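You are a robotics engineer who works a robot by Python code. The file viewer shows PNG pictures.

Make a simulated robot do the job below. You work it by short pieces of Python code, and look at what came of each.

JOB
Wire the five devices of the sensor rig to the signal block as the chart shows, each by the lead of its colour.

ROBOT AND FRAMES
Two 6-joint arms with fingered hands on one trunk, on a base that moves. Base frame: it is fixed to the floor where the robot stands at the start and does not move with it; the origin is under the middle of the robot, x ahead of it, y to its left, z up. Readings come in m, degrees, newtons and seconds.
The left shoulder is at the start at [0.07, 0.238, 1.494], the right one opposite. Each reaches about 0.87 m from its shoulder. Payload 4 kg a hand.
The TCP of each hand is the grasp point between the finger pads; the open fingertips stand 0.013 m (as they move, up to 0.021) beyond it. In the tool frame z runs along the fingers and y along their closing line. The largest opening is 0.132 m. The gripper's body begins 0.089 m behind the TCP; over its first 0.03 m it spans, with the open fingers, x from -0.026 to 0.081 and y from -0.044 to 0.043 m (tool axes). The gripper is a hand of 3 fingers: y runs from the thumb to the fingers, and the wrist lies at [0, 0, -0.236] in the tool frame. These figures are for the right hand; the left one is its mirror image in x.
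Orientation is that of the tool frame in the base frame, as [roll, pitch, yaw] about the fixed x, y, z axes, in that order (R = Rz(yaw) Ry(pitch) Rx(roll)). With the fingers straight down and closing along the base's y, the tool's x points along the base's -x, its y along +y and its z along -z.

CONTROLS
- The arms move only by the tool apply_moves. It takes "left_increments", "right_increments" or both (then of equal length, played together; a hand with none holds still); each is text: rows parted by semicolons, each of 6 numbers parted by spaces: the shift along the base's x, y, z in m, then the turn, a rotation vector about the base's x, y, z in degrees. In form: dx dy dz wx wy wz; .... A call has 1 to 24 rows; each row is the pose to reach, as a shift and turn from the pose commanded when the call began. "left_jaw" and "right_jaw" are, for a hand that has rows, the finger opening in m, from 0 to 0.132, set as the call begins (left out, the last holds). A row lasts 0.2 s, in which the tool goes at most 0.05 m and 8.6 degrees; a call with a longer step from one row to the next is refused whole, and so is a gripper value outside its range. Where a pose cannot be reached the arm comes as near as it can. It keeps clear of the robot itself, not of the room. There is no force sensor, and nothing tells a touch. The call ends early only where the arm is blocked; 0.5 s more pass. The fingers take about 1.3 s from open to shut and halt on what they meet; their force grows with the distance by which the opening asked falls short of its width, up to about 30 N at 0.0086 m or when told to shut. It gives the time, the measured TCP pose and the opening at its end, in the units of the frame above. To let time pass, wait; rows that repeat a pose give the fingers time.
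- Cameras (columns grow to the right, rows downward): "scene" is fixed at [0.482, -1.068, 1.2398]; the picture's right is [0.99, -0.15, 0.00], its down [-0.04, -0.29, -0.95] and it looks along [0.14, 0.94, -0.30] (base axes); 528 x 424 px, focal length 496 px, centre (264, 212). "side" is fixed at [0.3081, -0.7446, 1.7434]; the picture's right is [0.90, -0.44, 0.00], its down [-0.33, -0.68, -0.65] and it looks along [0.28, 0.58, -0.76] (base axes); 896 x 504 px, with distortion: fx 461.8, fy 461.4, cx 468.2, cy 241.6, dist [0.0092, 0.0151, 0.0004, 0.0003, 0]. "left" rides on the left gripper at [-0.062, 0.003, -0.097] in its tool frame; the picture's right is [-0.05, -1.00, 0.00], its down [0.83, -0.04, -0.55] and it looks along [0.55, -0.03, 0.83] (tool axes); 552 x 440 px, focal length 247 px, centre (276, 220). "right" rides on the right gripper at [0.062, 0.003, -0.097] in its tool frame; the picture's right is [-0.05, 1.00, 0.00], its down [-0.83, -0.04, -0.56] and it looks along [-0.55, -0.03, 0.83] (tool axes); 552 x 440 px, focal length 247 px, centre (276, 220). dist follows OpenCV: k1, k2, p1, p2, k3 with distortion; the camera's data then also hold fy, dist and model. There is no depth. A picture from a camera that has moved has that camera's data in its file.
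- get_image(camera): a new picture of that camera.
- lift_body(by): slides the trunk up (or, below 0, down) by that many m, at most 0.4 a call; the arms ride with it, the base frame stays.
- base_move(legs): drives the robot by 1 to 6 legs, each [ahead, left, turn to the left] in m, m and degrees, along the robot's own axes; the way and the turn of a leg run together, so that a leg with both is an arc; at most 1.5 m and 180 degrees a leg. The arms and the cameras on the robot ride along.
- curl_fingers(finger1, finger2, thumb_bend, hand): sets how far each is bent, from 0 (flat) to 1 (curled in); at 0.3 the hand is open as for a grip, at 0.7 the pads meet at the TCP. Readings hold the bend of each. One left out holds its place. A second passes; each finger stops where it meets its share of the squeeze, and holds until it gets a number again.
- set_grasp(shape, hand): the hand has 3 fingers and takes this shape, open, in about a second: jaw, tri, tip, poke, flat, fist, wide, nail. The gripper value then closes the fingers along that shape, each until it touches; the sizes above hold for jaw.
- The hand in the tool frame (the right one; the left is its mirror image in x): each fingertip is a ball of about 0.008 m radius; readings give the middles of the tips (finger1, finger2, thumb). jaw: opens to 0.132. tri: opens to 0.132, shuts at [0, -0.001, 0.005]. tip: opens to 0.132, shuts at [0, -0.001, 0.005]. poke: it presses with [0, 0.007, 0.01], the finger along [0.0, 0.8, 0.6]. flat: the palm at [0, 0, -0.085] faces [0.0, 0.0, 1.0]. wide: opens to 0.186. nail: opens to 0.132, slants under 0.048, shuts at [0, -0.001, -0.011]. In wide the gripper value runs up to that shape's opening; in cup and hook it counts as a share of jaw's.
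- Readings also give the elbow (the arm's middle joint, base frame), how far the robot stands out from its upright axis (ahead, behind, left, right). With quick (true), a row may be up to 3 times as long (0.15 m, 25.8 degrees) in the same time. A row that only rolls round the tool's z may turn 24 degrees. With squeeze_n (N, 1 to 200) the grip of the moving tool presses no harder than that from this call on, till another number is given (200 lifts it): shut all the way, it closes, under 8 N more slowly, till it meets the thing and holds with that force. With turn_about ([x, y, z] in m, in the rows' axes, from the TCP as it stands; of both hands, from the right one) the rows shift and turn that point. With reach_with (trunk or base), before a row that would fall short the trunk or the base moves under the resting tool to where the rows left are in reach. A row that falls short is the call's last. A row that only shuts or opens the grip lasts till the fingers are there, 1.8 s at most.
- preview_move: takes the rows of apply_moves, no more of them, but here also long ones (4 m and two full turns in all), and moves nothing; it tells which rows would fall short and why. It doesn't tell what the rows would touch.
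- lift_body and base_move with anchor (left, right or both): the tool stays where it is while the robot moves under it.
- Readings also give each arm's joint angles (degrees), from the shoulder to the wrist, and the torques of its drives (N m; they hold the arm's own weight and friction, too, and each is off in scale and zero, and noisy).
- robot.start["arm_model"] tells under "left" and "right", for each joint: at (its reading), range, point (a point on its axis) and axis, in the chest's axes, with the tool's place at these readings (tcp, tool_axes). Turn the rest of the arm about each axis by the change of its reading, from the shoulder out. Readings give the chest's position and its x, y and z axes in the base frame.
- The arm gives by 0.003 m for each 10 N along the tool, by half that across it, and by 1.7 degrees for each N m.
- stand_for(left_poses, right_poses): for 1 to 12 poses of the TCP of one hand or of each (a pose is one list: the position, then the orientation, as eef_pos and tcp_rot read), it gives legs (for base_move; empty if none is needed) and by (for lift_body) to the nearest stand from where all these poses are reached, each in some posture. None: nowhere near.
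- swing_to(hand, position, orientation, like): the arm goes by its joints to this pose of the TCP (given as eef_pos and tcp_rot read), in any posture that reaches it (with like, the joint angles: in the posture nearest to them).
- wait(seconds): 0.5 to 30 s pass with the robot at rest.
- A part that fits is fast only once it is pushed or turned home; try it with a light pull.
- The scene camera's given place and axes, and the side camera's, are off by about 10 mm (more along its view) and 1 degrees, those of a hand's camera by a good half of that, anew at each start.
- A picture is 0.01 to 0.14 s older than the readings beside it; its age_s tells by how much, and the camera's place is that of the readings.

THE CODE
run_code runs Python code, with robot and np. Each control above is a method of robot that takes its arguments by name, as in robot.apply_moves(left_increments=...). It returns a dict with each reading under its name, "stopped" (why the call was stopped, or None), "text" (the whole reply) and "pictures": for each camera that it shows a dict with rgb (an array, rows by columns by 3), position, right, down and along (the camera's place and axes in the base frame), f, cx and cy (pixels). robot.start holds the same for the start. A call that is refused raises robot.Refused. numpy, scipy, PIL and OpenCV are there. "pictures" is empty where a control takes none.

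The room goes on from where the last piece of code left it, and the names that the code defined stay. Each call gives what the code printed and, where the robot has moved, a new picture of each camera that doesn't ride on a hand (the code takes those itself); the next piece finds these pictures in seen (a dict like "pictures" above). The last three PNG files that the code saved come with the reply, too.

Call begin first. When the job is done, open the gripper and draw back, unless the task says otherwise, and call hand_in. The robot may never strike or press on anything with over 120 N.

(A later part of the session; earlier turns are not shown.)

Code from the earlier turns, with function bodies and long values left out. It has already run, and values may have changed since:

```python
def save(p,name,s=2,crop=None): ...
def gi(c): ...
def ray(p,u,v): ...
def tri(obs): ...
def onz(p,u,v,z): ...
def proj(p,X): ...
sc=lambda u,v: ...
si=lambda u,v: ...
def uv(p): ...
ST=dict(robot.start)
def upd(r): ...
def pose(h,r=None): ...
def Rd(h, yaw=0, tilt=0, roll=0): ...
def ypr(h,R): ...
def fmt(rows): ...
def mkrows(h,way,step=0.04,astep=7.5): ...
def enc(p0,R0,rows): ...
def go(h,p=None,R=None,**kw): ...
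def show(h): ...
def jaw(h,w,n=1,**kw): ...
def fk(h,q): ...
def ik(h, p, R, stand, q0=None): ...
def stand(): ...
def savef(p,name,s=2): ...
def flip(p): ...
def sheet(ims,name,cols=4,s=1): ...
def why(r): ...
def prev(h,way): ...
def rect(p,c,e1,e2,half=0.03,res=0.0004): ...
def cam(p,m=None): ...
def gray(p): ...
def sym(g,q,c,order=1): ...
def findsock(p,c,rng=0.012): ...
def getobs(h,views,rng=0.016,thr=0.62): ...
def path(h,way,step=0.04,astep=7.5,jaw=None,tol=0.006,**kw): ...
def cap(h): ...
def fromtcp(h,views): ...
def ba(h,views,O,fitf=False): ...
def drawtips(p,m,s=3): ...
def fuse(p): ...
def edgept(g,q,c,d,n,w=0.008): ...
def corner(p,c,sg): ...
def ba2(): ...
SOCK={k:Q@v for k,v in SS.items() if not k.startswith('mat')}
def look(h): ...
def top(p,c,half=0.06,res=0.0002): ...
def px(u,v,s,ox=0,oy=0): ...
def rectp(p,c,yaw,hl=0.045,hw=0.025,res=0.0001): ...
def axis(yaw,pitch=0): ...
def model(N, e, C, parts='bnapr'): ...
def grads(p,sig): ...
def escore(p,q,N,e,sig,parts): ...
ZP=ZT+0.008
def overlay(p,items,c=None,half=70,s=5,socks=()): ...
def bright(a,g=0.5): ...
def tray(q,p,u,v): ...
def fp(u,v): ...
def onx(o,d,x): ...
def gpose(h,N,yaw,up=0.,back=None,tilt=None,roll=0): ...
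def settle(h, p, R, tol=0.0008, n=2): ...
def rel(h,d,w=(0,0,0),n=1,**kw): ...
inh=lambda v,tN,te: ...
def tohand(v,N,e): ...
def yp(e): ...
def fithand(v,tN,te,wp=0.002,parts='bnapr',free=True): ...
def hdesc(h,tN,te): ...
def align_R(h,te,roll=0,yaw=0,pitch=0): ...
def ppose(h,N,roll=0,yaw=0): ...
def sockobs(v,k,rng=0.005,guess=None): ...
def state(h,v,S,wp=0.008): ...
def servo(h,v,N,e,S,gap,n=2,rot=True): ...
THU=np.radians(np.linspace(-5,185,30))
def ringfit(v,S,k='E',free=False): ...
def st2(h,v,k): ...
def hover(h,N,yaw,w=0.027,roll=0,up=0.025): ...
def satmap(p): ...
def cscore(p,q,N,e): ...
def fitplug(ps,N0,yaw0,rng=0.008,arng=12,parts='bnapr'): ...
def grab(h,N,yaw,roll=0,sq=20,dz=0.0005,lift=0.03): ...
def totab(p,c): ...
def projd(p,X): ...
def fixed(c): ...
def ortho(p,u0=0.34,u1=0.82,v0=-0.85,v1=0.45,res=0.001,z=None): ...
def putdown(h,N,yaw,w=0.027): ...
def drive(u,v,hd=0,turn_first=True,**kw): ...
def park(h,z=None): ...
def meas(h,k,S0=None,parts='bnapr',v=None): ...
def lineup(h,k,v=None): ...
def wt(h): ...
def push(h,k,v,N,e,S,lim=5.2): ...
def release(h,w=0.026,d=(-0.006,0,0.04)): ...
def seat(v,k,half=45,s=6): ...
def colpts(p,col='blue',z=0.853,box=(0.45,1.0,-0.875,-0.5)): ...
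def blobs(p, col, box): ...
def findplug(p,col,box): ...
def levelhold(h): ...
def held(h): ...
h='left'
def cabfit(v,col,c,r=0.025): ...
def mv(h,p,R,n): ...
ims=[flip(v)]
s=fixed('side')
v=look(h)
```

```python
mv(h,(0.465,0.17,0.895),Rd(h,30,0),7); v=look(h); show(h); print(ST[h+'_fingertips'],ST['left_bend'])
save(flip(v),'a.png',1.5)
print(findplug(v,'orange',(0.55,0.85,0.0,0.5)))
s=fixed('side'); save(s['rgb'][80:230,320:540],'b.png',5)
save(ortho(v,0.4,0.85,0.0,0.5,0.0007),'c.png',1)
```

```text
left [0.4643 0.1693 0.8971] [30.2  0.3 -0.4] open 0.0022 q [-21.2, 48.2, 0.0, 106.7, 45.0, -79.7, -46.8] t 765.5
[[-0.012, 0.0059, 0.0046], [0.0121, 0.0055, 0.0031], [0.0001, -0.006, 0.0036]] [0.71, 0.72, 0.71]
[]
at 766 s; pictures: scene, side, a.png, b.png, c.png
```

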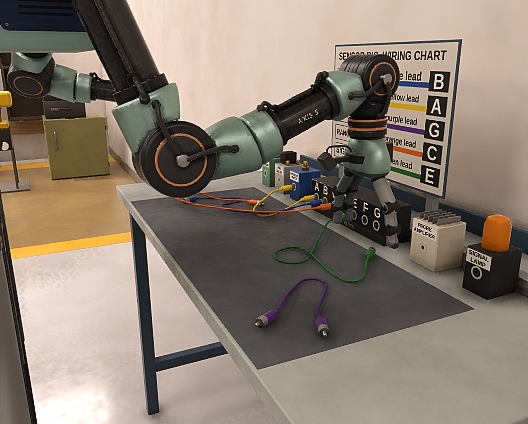

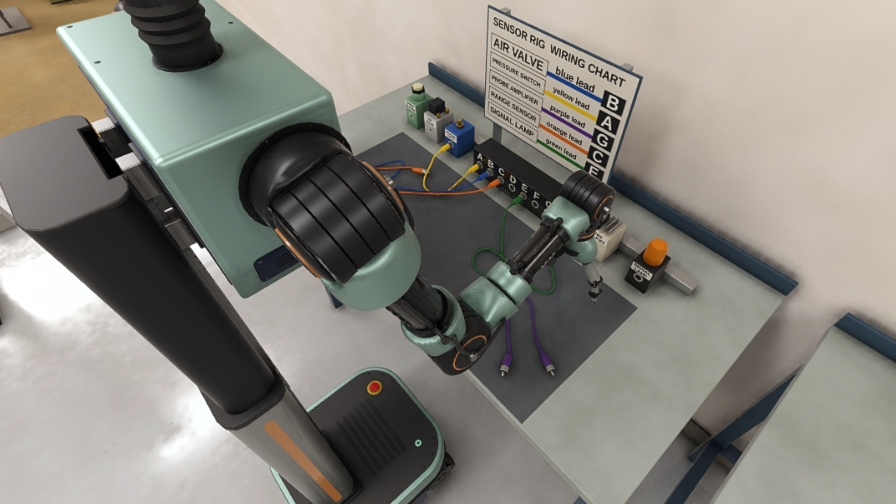

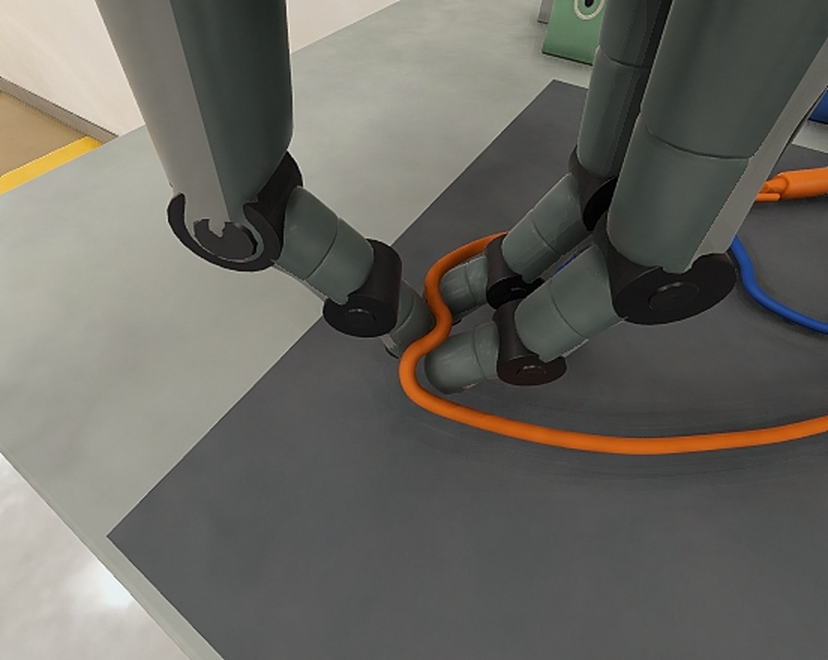

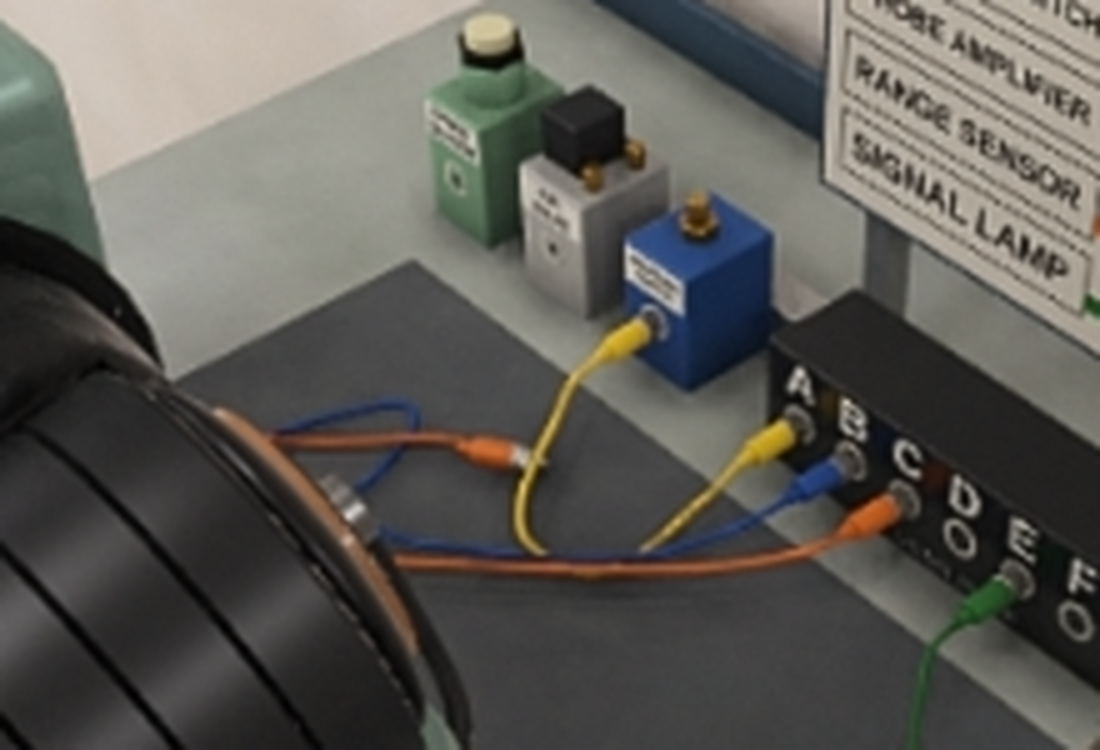

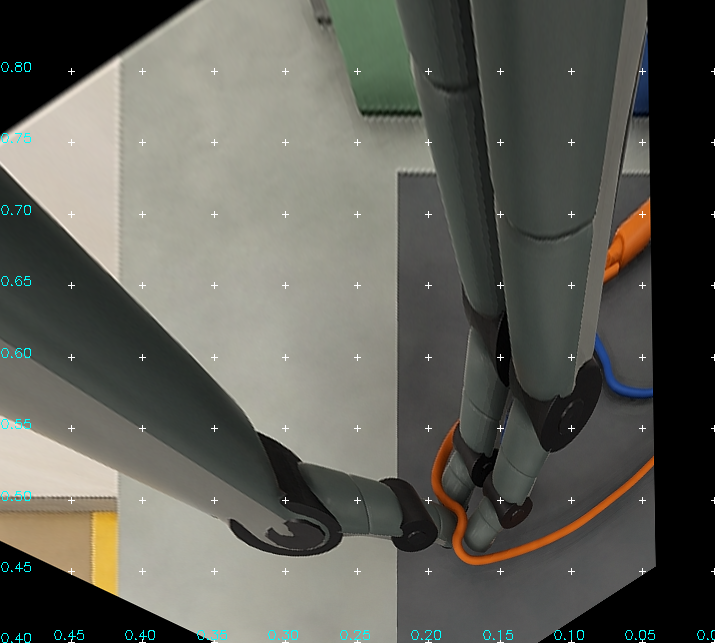

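```python
mv(h,(0.455,0.13,0.91),Rd(h,60,0),6)
mv(h,(0.45,0.12,0.90),Rd(h,90,0),8); upd(robot.wait(seconds=2)); v=look(h); show(h); print(ST[h+'_fingertips'],ST['left_bend'])
save(flip(v),'a.png',1.5)
print(findplug(v,'orange',(0.4,0.85,0.1,0.5)))
s=fixed('scene'); save(s['rgb'][150:260,110:350],'b.png',5)
save(ortho(v,0.35,0.85,0.0,0.5,0.0007),'c.png',1)
```

```text
left [0.451  0.1199 0.9016] [89.8 -0.1  0.4] open 0.0018 q [-21.7, 39.9, 0.0, 113.9, 36.8, -87.3, 15.3] t 775.7
[[-0.0119, 0.0063, 0.0024], [0.0121, 0.0055, 0.0031], [0.0001, -0.006, 0.0036]] [0.71, 0.72, 0.71]
[]
at 776 s; pictures: scene, side, a.png, b.png, c.png
```

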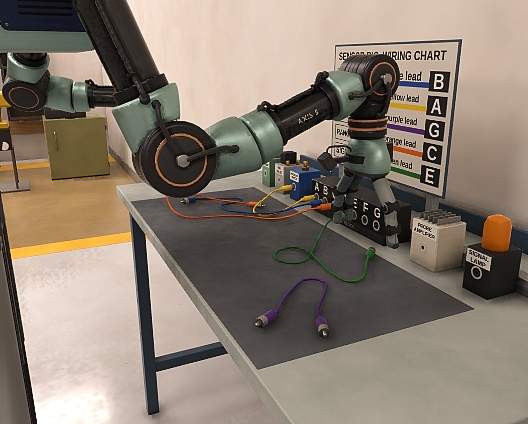

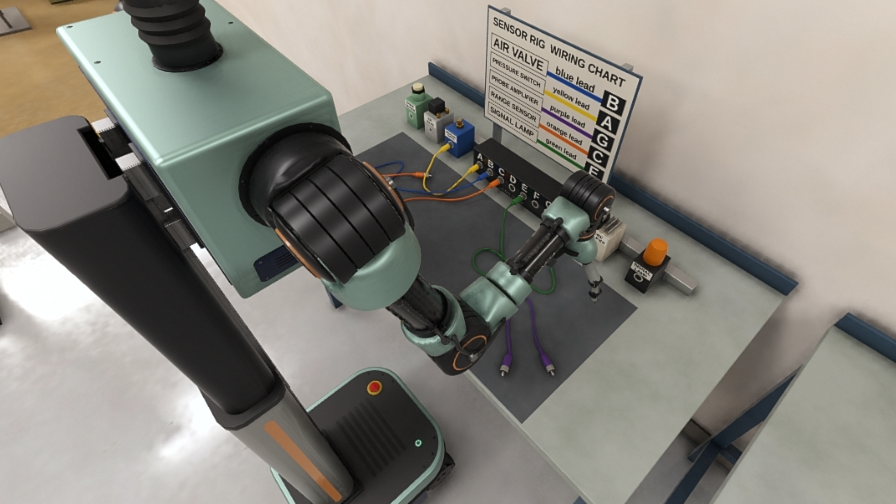

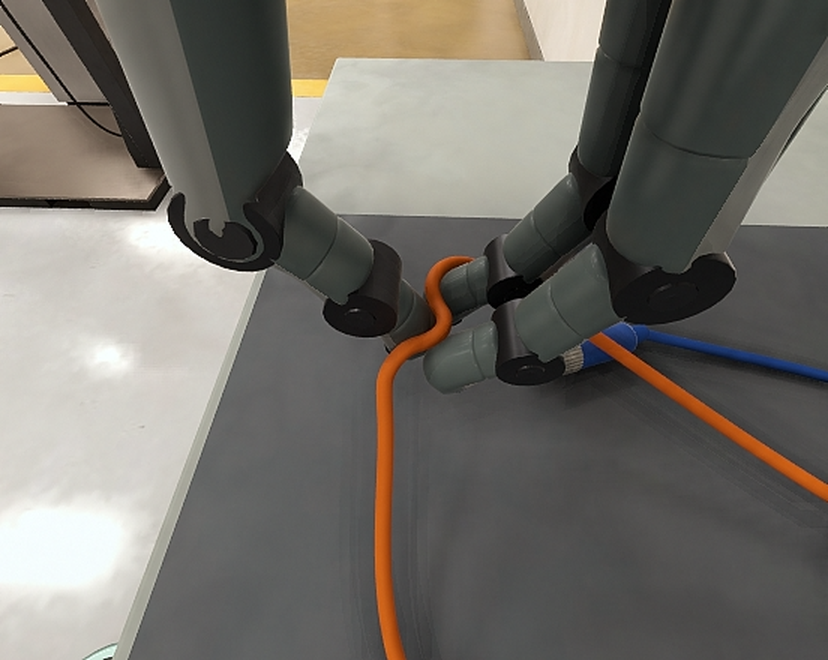

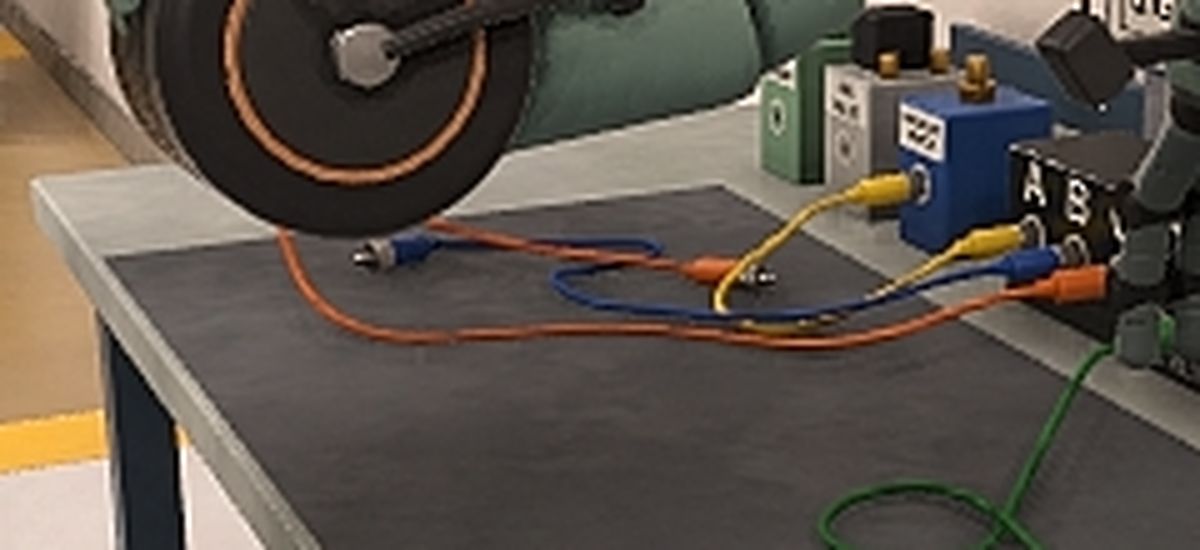

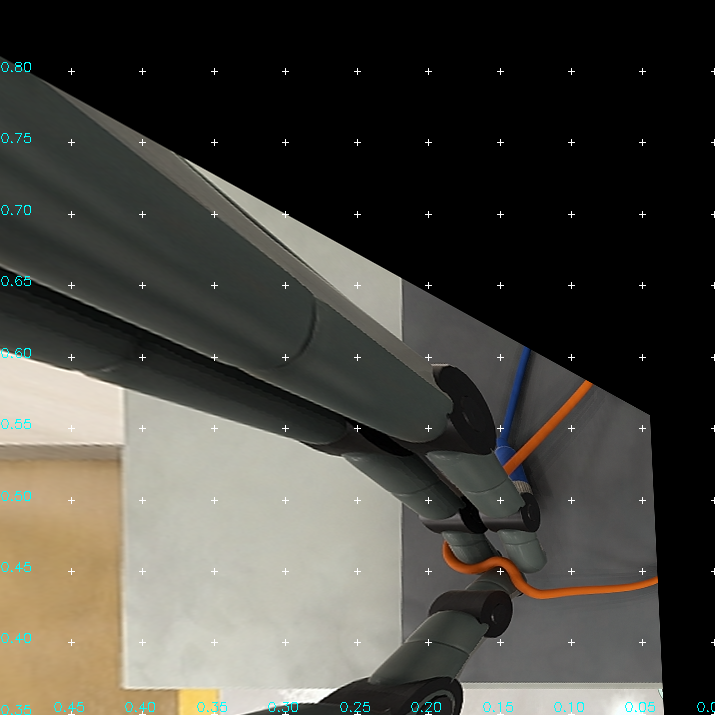

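```python
mv(h,(0.47,0.10,0.95),Rd(h,70,3),5)
mv(h,(0.46,0.0,0.94),Rd(h,70,3),8)
mv(h,(0.45,-0.02,0.885),Rd(h,70,0),5)
upd(robot.wait(seconds=1)); v=look(h); show(h); print(ST[h+'_fingertips'],ST['left_bend'])
save(flip(v),'a.png',1.5)
s=fixed('scene'); save(s['rgb'][150:280,110:350],'b.png',5)
s=fixed('side'); save(s['rgb'][80:250,320:540],'c.png',5)
```

```text
left [ 0.4525 -0.0217  0.8855] [69.9 -0.2 -0.1] open 0.0007 q [-17.9, 0.7, 0.0, 117.0, 1.0, -99.0, -19.2] t 782.2
[[-0.0119, 0.0044, 0.0032], [0.0121, 0.0055, 0.0031], [0.0001, -0.006, 0.0036]] [0.72, 0.72, 0.71]
at 782 s; pictures: scene, side, a.png, b.png, c.png
```

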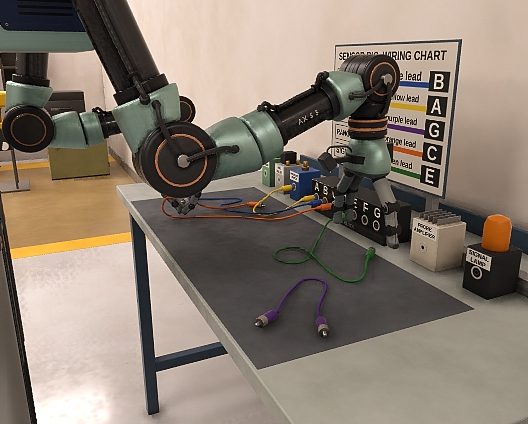

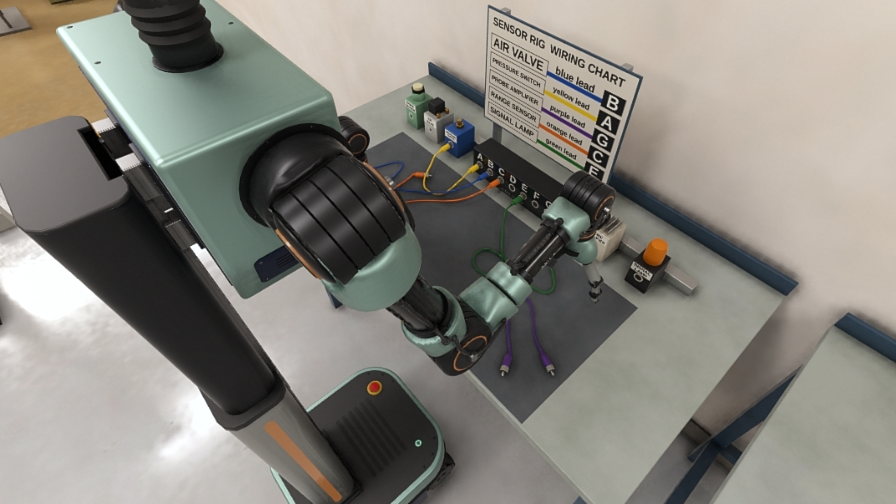

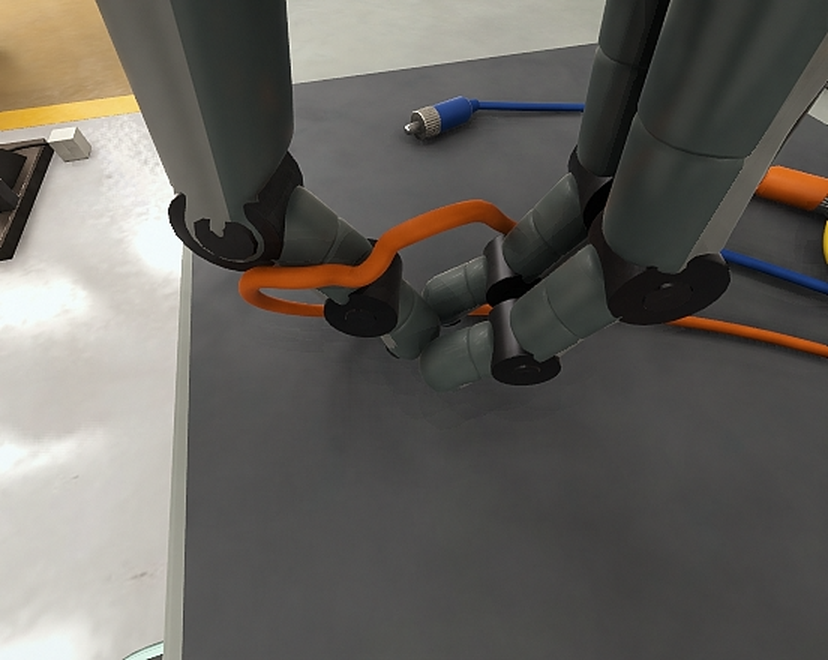

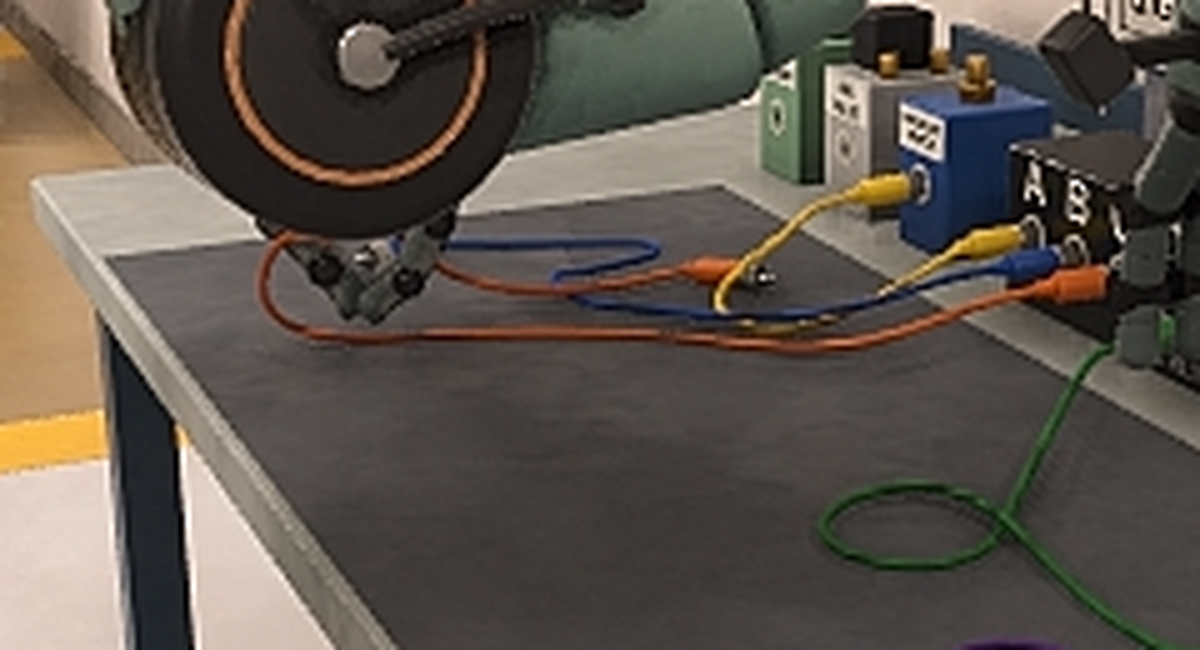

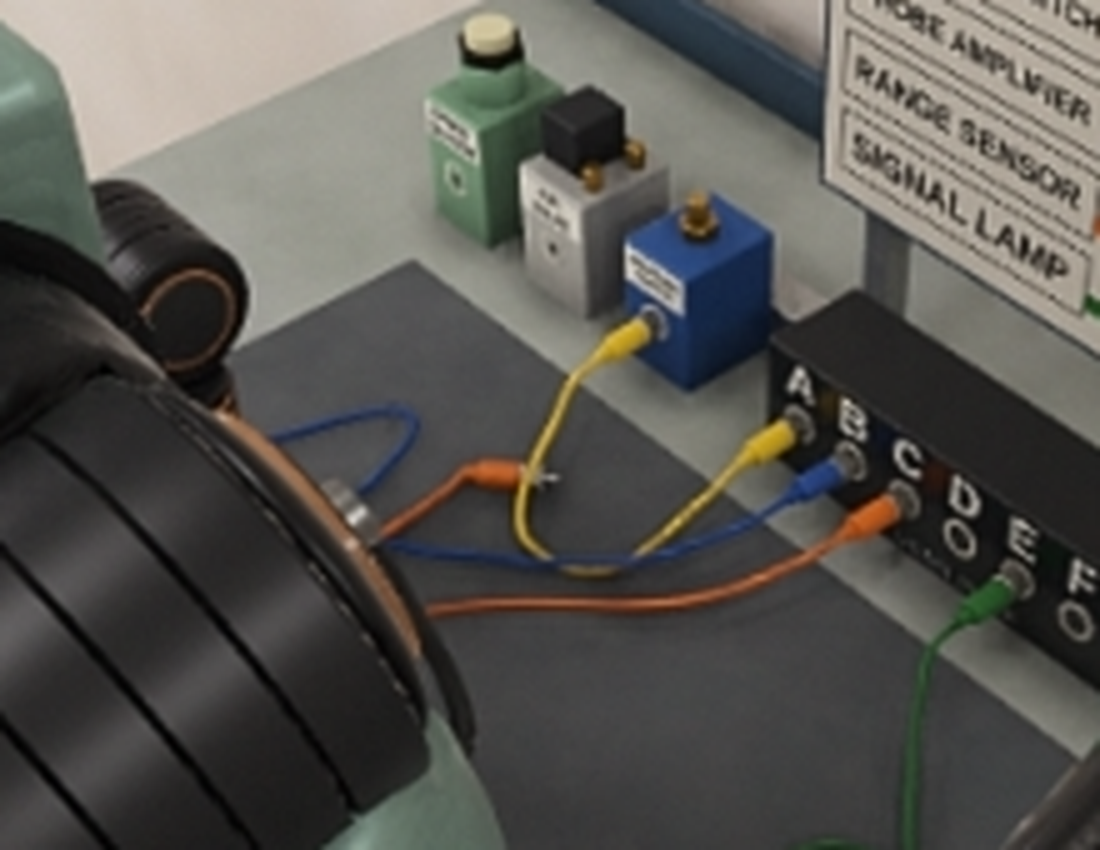

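```python
rel(h,(0.015,0,0.005),n=2)
upd(robot.curl_fingers(finger1=0.5,finger2=0.5,thumb_bend=0.5,hand='left')); upd(robot.wait(seconds=1)); v=look(h); ims=[flip(v)]; print(ST[h+'_fingertips'],ST['left_bend'])
rel(h,(-0.015,0,0.03),n=4); v=look(h); ims.append(flip(v))
sheet(ims,'a.png',2,1.5)
s=fixed('scene'); save(s['rgb'][150:280,110:350],'b.png',5)
```

```text
[[-0.0118, 0.0402, 0.0058], [0.0118, 0.04, 0.0058], [-0.0004, -0.0419, 0.0038]] [0.5, 0.5, 0.5]
at 788 s; pictures: scene, side, a.png, b.png
```

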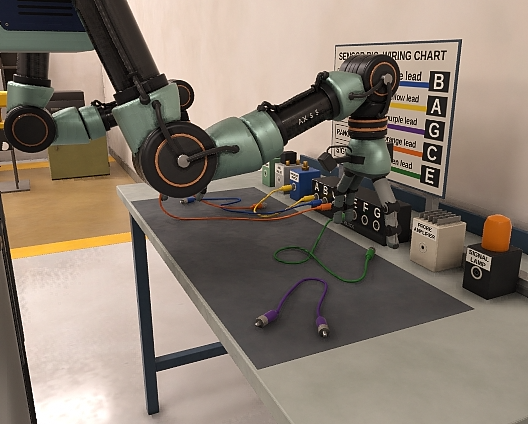

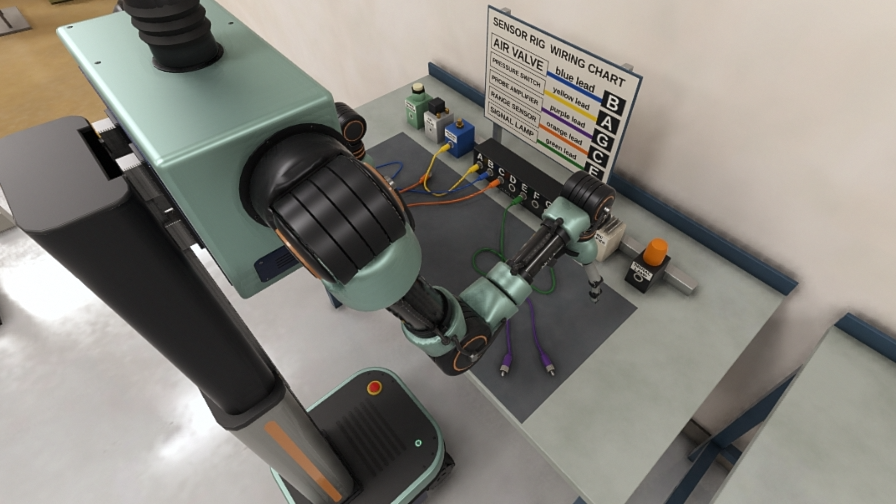

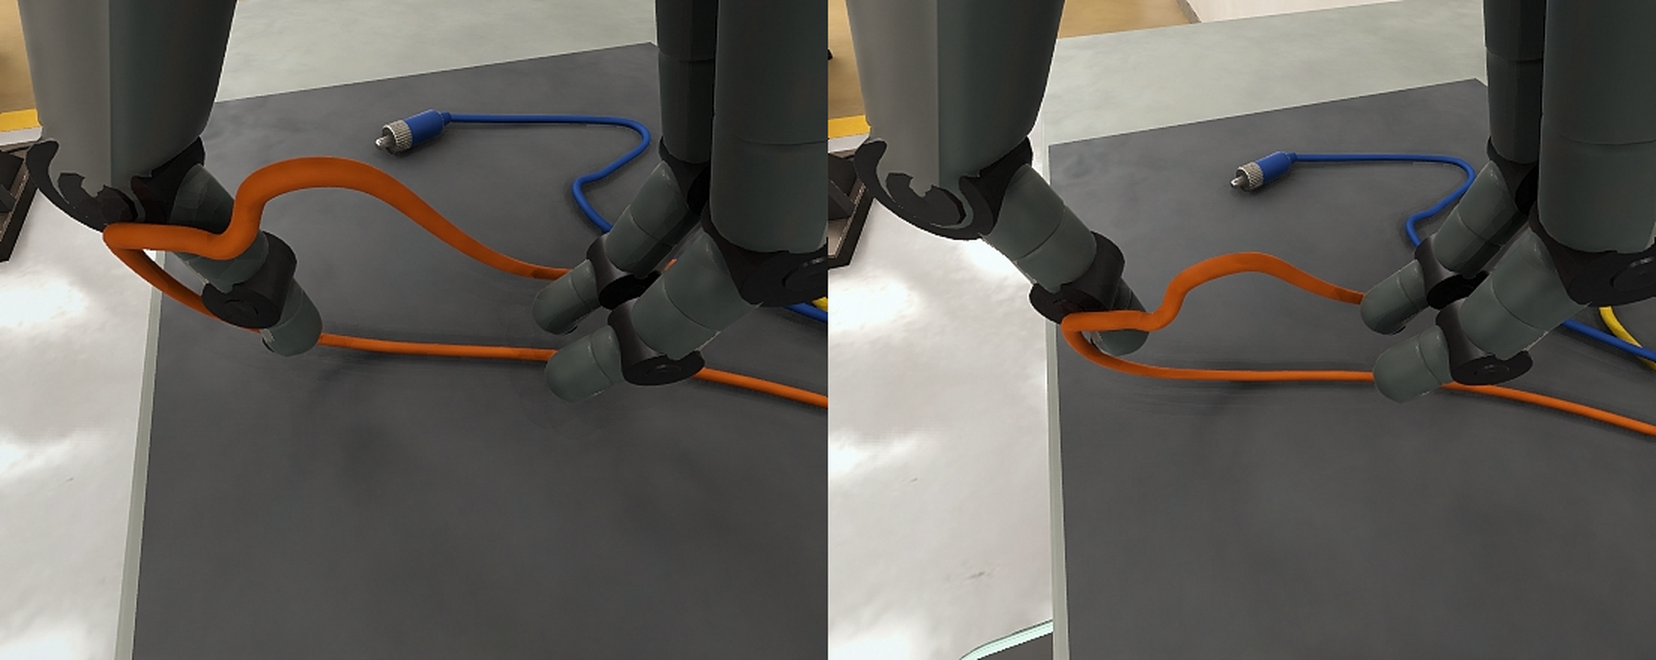

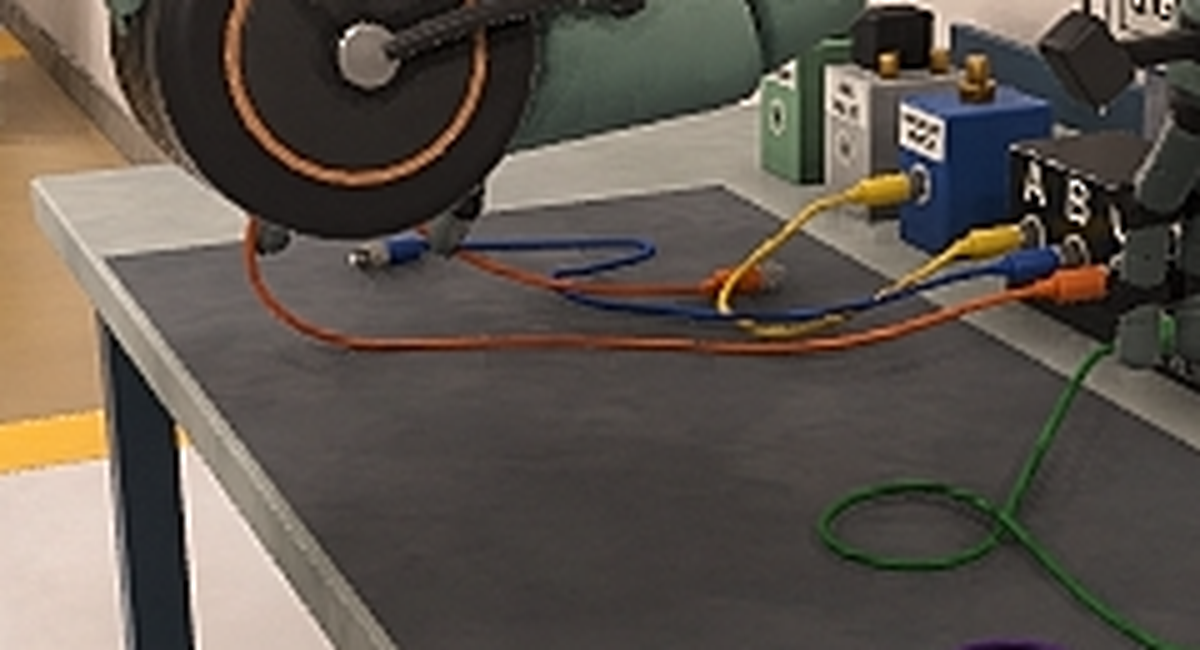

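```python
rel(h,(0.0,0.02,0.04),n=4)
upd(robot.set_grasp(shape='jaw',hand='left'))
go(h,(0.50,0.03,1.0),Rd(h,10,6),jaw=0.10)
upd(robot.wait(seconds=2)); v=look(h); show(h)
save(flip(v),'a.png',1.5)
save(ortho(v,0.35,0.85,-0.25,0.35,0.0007),'c.png',1)
s=fixed('scene'); save(s['rgb'][150:280,110:350],'b.png',5)
print(findplug(v,'blue',(0.4,0.62,0.05,0.3)))
```

```text
left [0.5    0.0314 0.9982] [10.5  5.7 -0.1] open 0.0964 q [-8.8, 19.5, 0.0, 128.6, 19.3, -112.1, -66.7] t 795.1
[(array([0.4917, 0.1309, 0.8574]), np.float64(-158.7905865816944), np.float64(0.5980903579084549))]
at 795 s; pictures: scene, side, a.png, c.png, b.png
```

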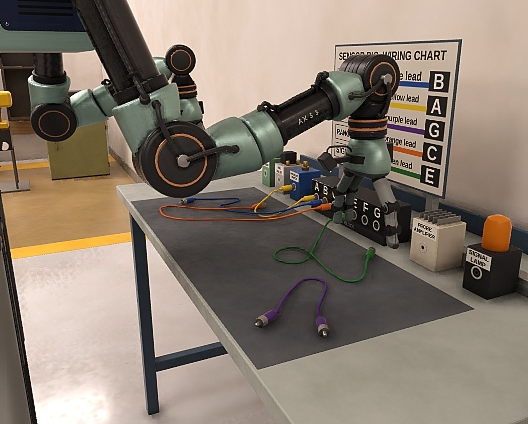

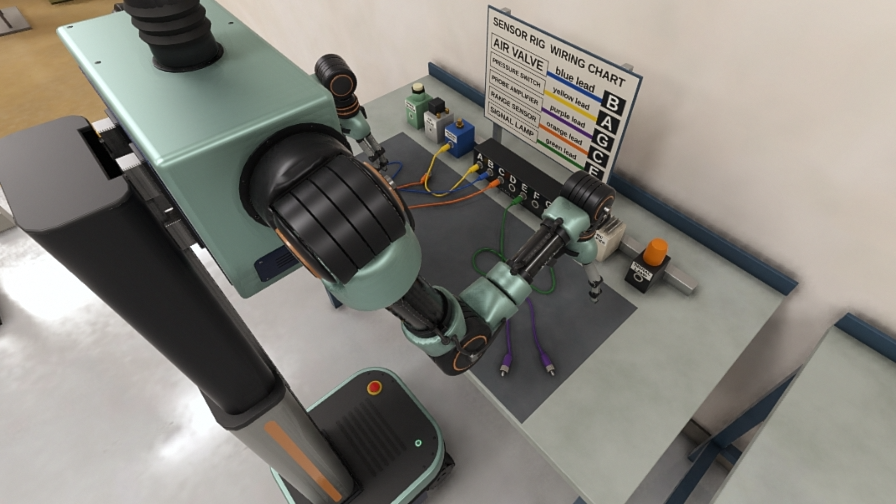

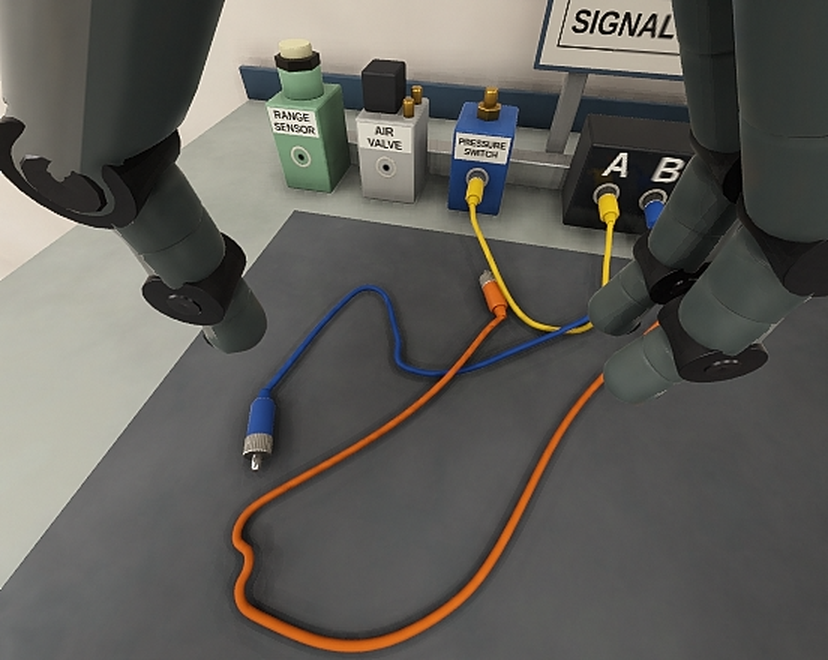

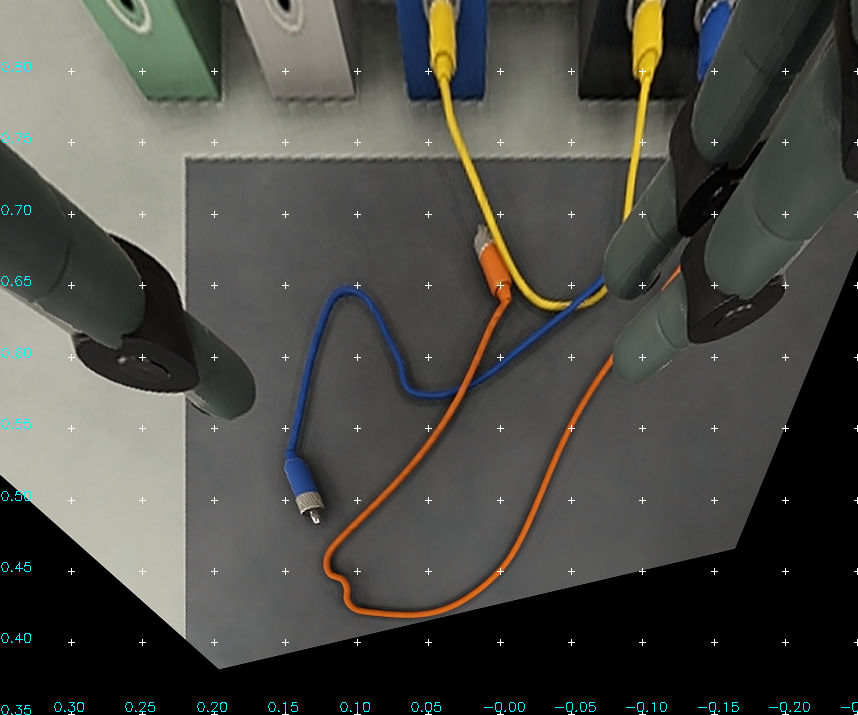

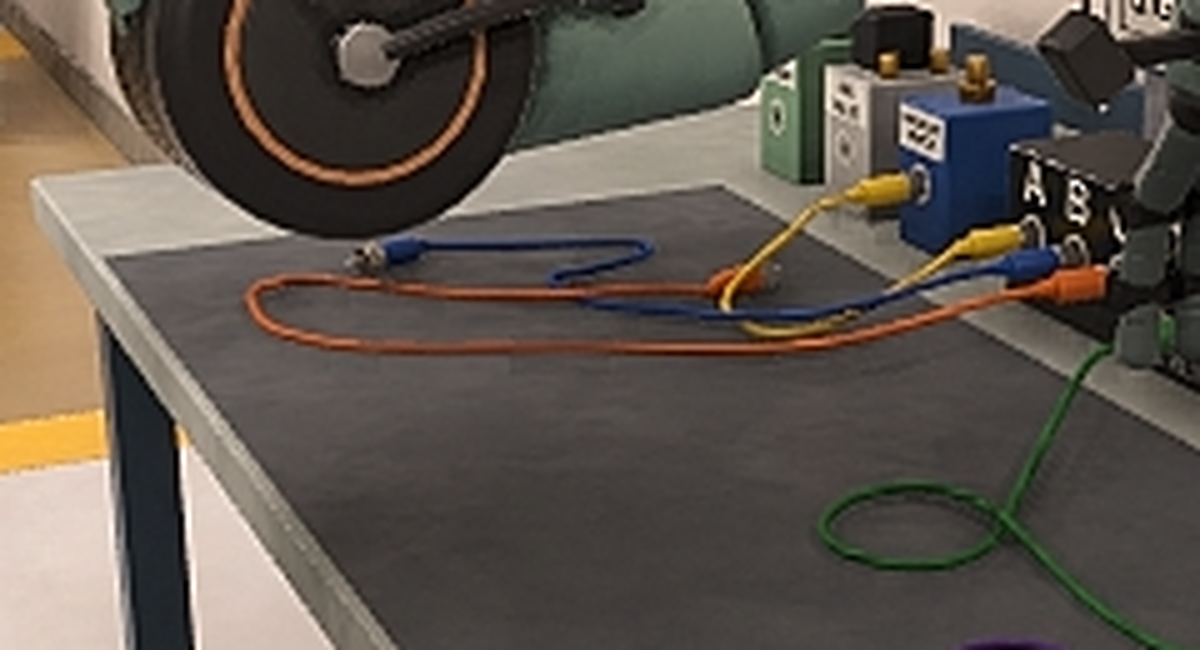

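```python
go(h,(0.53,0.0,0.97),Rd(h,10,3),jaw=0.04)
drive(0.188,-0.11,0)
st=stand(); N=np.array([0.4917,0.1309,ZP]); yaw=201.2
p,R=gpose(h,N,yaw,0.025); print(ik(h,p,R,st,q0=[-18,0,0,115,0,-100,110]))
ok=path(h,[((0.56,0.14,0.94),Rd(h,100,0)),((0.53,0.14,0.92),Rd(h,190,0))],astep=8.4)
show(h)
r=hover(h,N,yaw); show(h)
save(overlay(r[3],[(r[0],axis(r[1]))],half=90),'a.png',1)
```

```text
stand [ 0.1876 -0.1144 -0.7422  1.4164]
(array([ -14.,    6.,    0.,  114.,    7., -102.,  115.]), np.float64(0.0), array([0.21, 0.16, 1.1 ]))
left [0.5288 0.1398 0.9215] [-169.7    0.1    0.1] open 0.0395 q [-13.1, 5.4, 0.0, 119.3, 5.6, -106.2, 103.5] t 802.8
hover fit [0.4929 0.1308 0.8574] 202.4 0.56
left [0.515  0.14   0.8887] [-159.     2.4    0. ] open 0.0266 q [-15.0, 5.7, 0.0, 115.0, 6.5, -102.0, 114.1] t 804.3
at 804 s; pictures: scene, side, a.png
```

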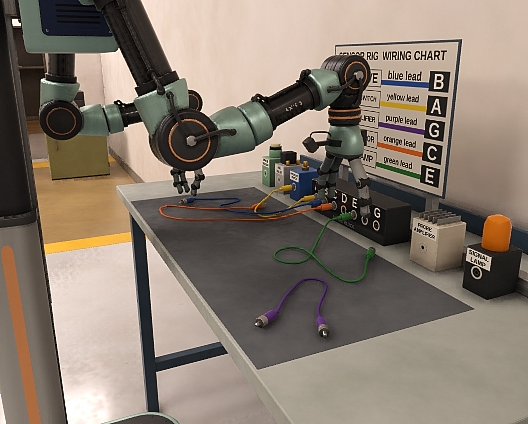

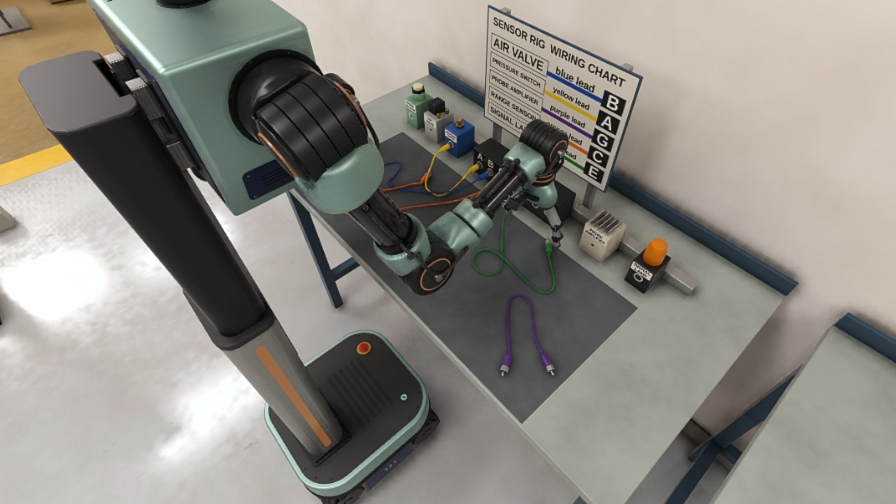

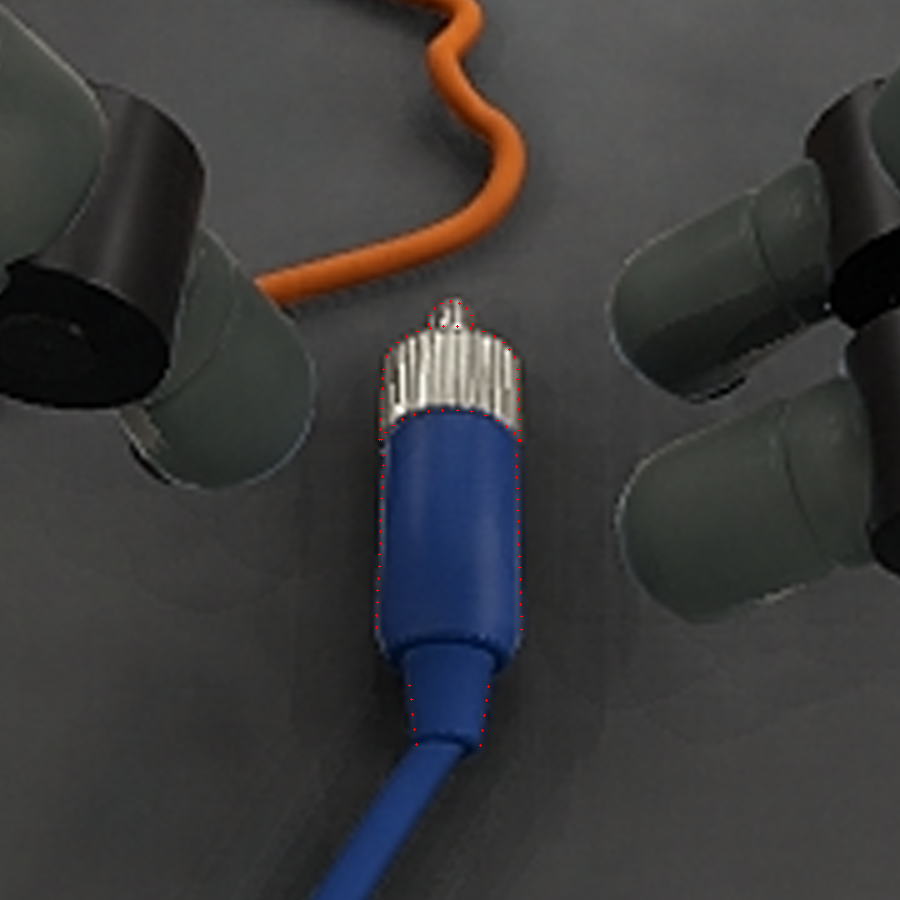

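```python
BACK=0.023
v=grab(h,r[0],r[1],sq=26)
if v is not None and held(h):
    levelhold(h)
    ok=path(h,[((0.55,0.19,0.90),Rd(h,120,2)),((0.65,0.18,0.90),Rd(h,45,2))],astep=8,step=0.03)
    k='valve';p,R=ppose(h,SOCK[k]-[0.04,0,0]);go(h,p,R,step=0.025)
    v=look(h);print(sockobs(v,k),SOCK[k]);v,N,e,S=meas(h,k,v=v)
    sheet([overlay(v,[(N,e)],socks=[S],half=90)],'a.png',1,1); save(flip(v),'b.png',1.5)
    print(np.degrees(THU).round())
```

```text
low fit [0.491  0.132  0.8574] 201.6 0.52 [4.95, 0.85, -0.54, 5.66, -0.07, 0.4, -0.26]
down err [ 1.2 -1.   1.8] plug (array([23.9,  1. , -9.2]), array([ 0.3, -2.5])) 0.53 [3.26, 0.35, -0.22, 4.31, 0.15, 0.36, -0.31]
shut (array([23.9,  1.7, -8.3]), array([ 5.3, -2.4])) 0.38 0.0116 [[-0.0115, 0.0141, 0.0052], [0.0119, 0.0116, 0.0055], [-0.0003, -0.0119, 0.0032]]
lifted (array([24. ,  1.3, -9. ]), array([ 4.4, -2.9])) 0.41 0.0111 [[-0.0115, 0.0141, 0.0052], [0.0119, 0.0116, 0.0055], [0.0003, -0.0134, 0.0027]]
(array([0.7922, 0.1327, 0.8893]), np.float64(0.9729243249720959)) [0.7911 0.1325 0.8893]
 ring [0.9 0.3] 6.0 hand [23.6  2.4 -8.8] [ 5.8 -2.2] 0.32 | nut-sock [-41.2   0.1  -0.1] [1.3 0.5] | open 0.0104 tq 15.25 5.86 -0.02 0.36
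[ -5.   2.   8.  15.  21.  28.  34.  41.  47.  54.  61.  67.  74.  80.  87.  93. 100. 106. 113. 119. 126. 133. 139. 146. 152. 159. 165. 172. 178. 185.]
at 817 s; pictures: scene, side, g.png, a.png, b.png
```

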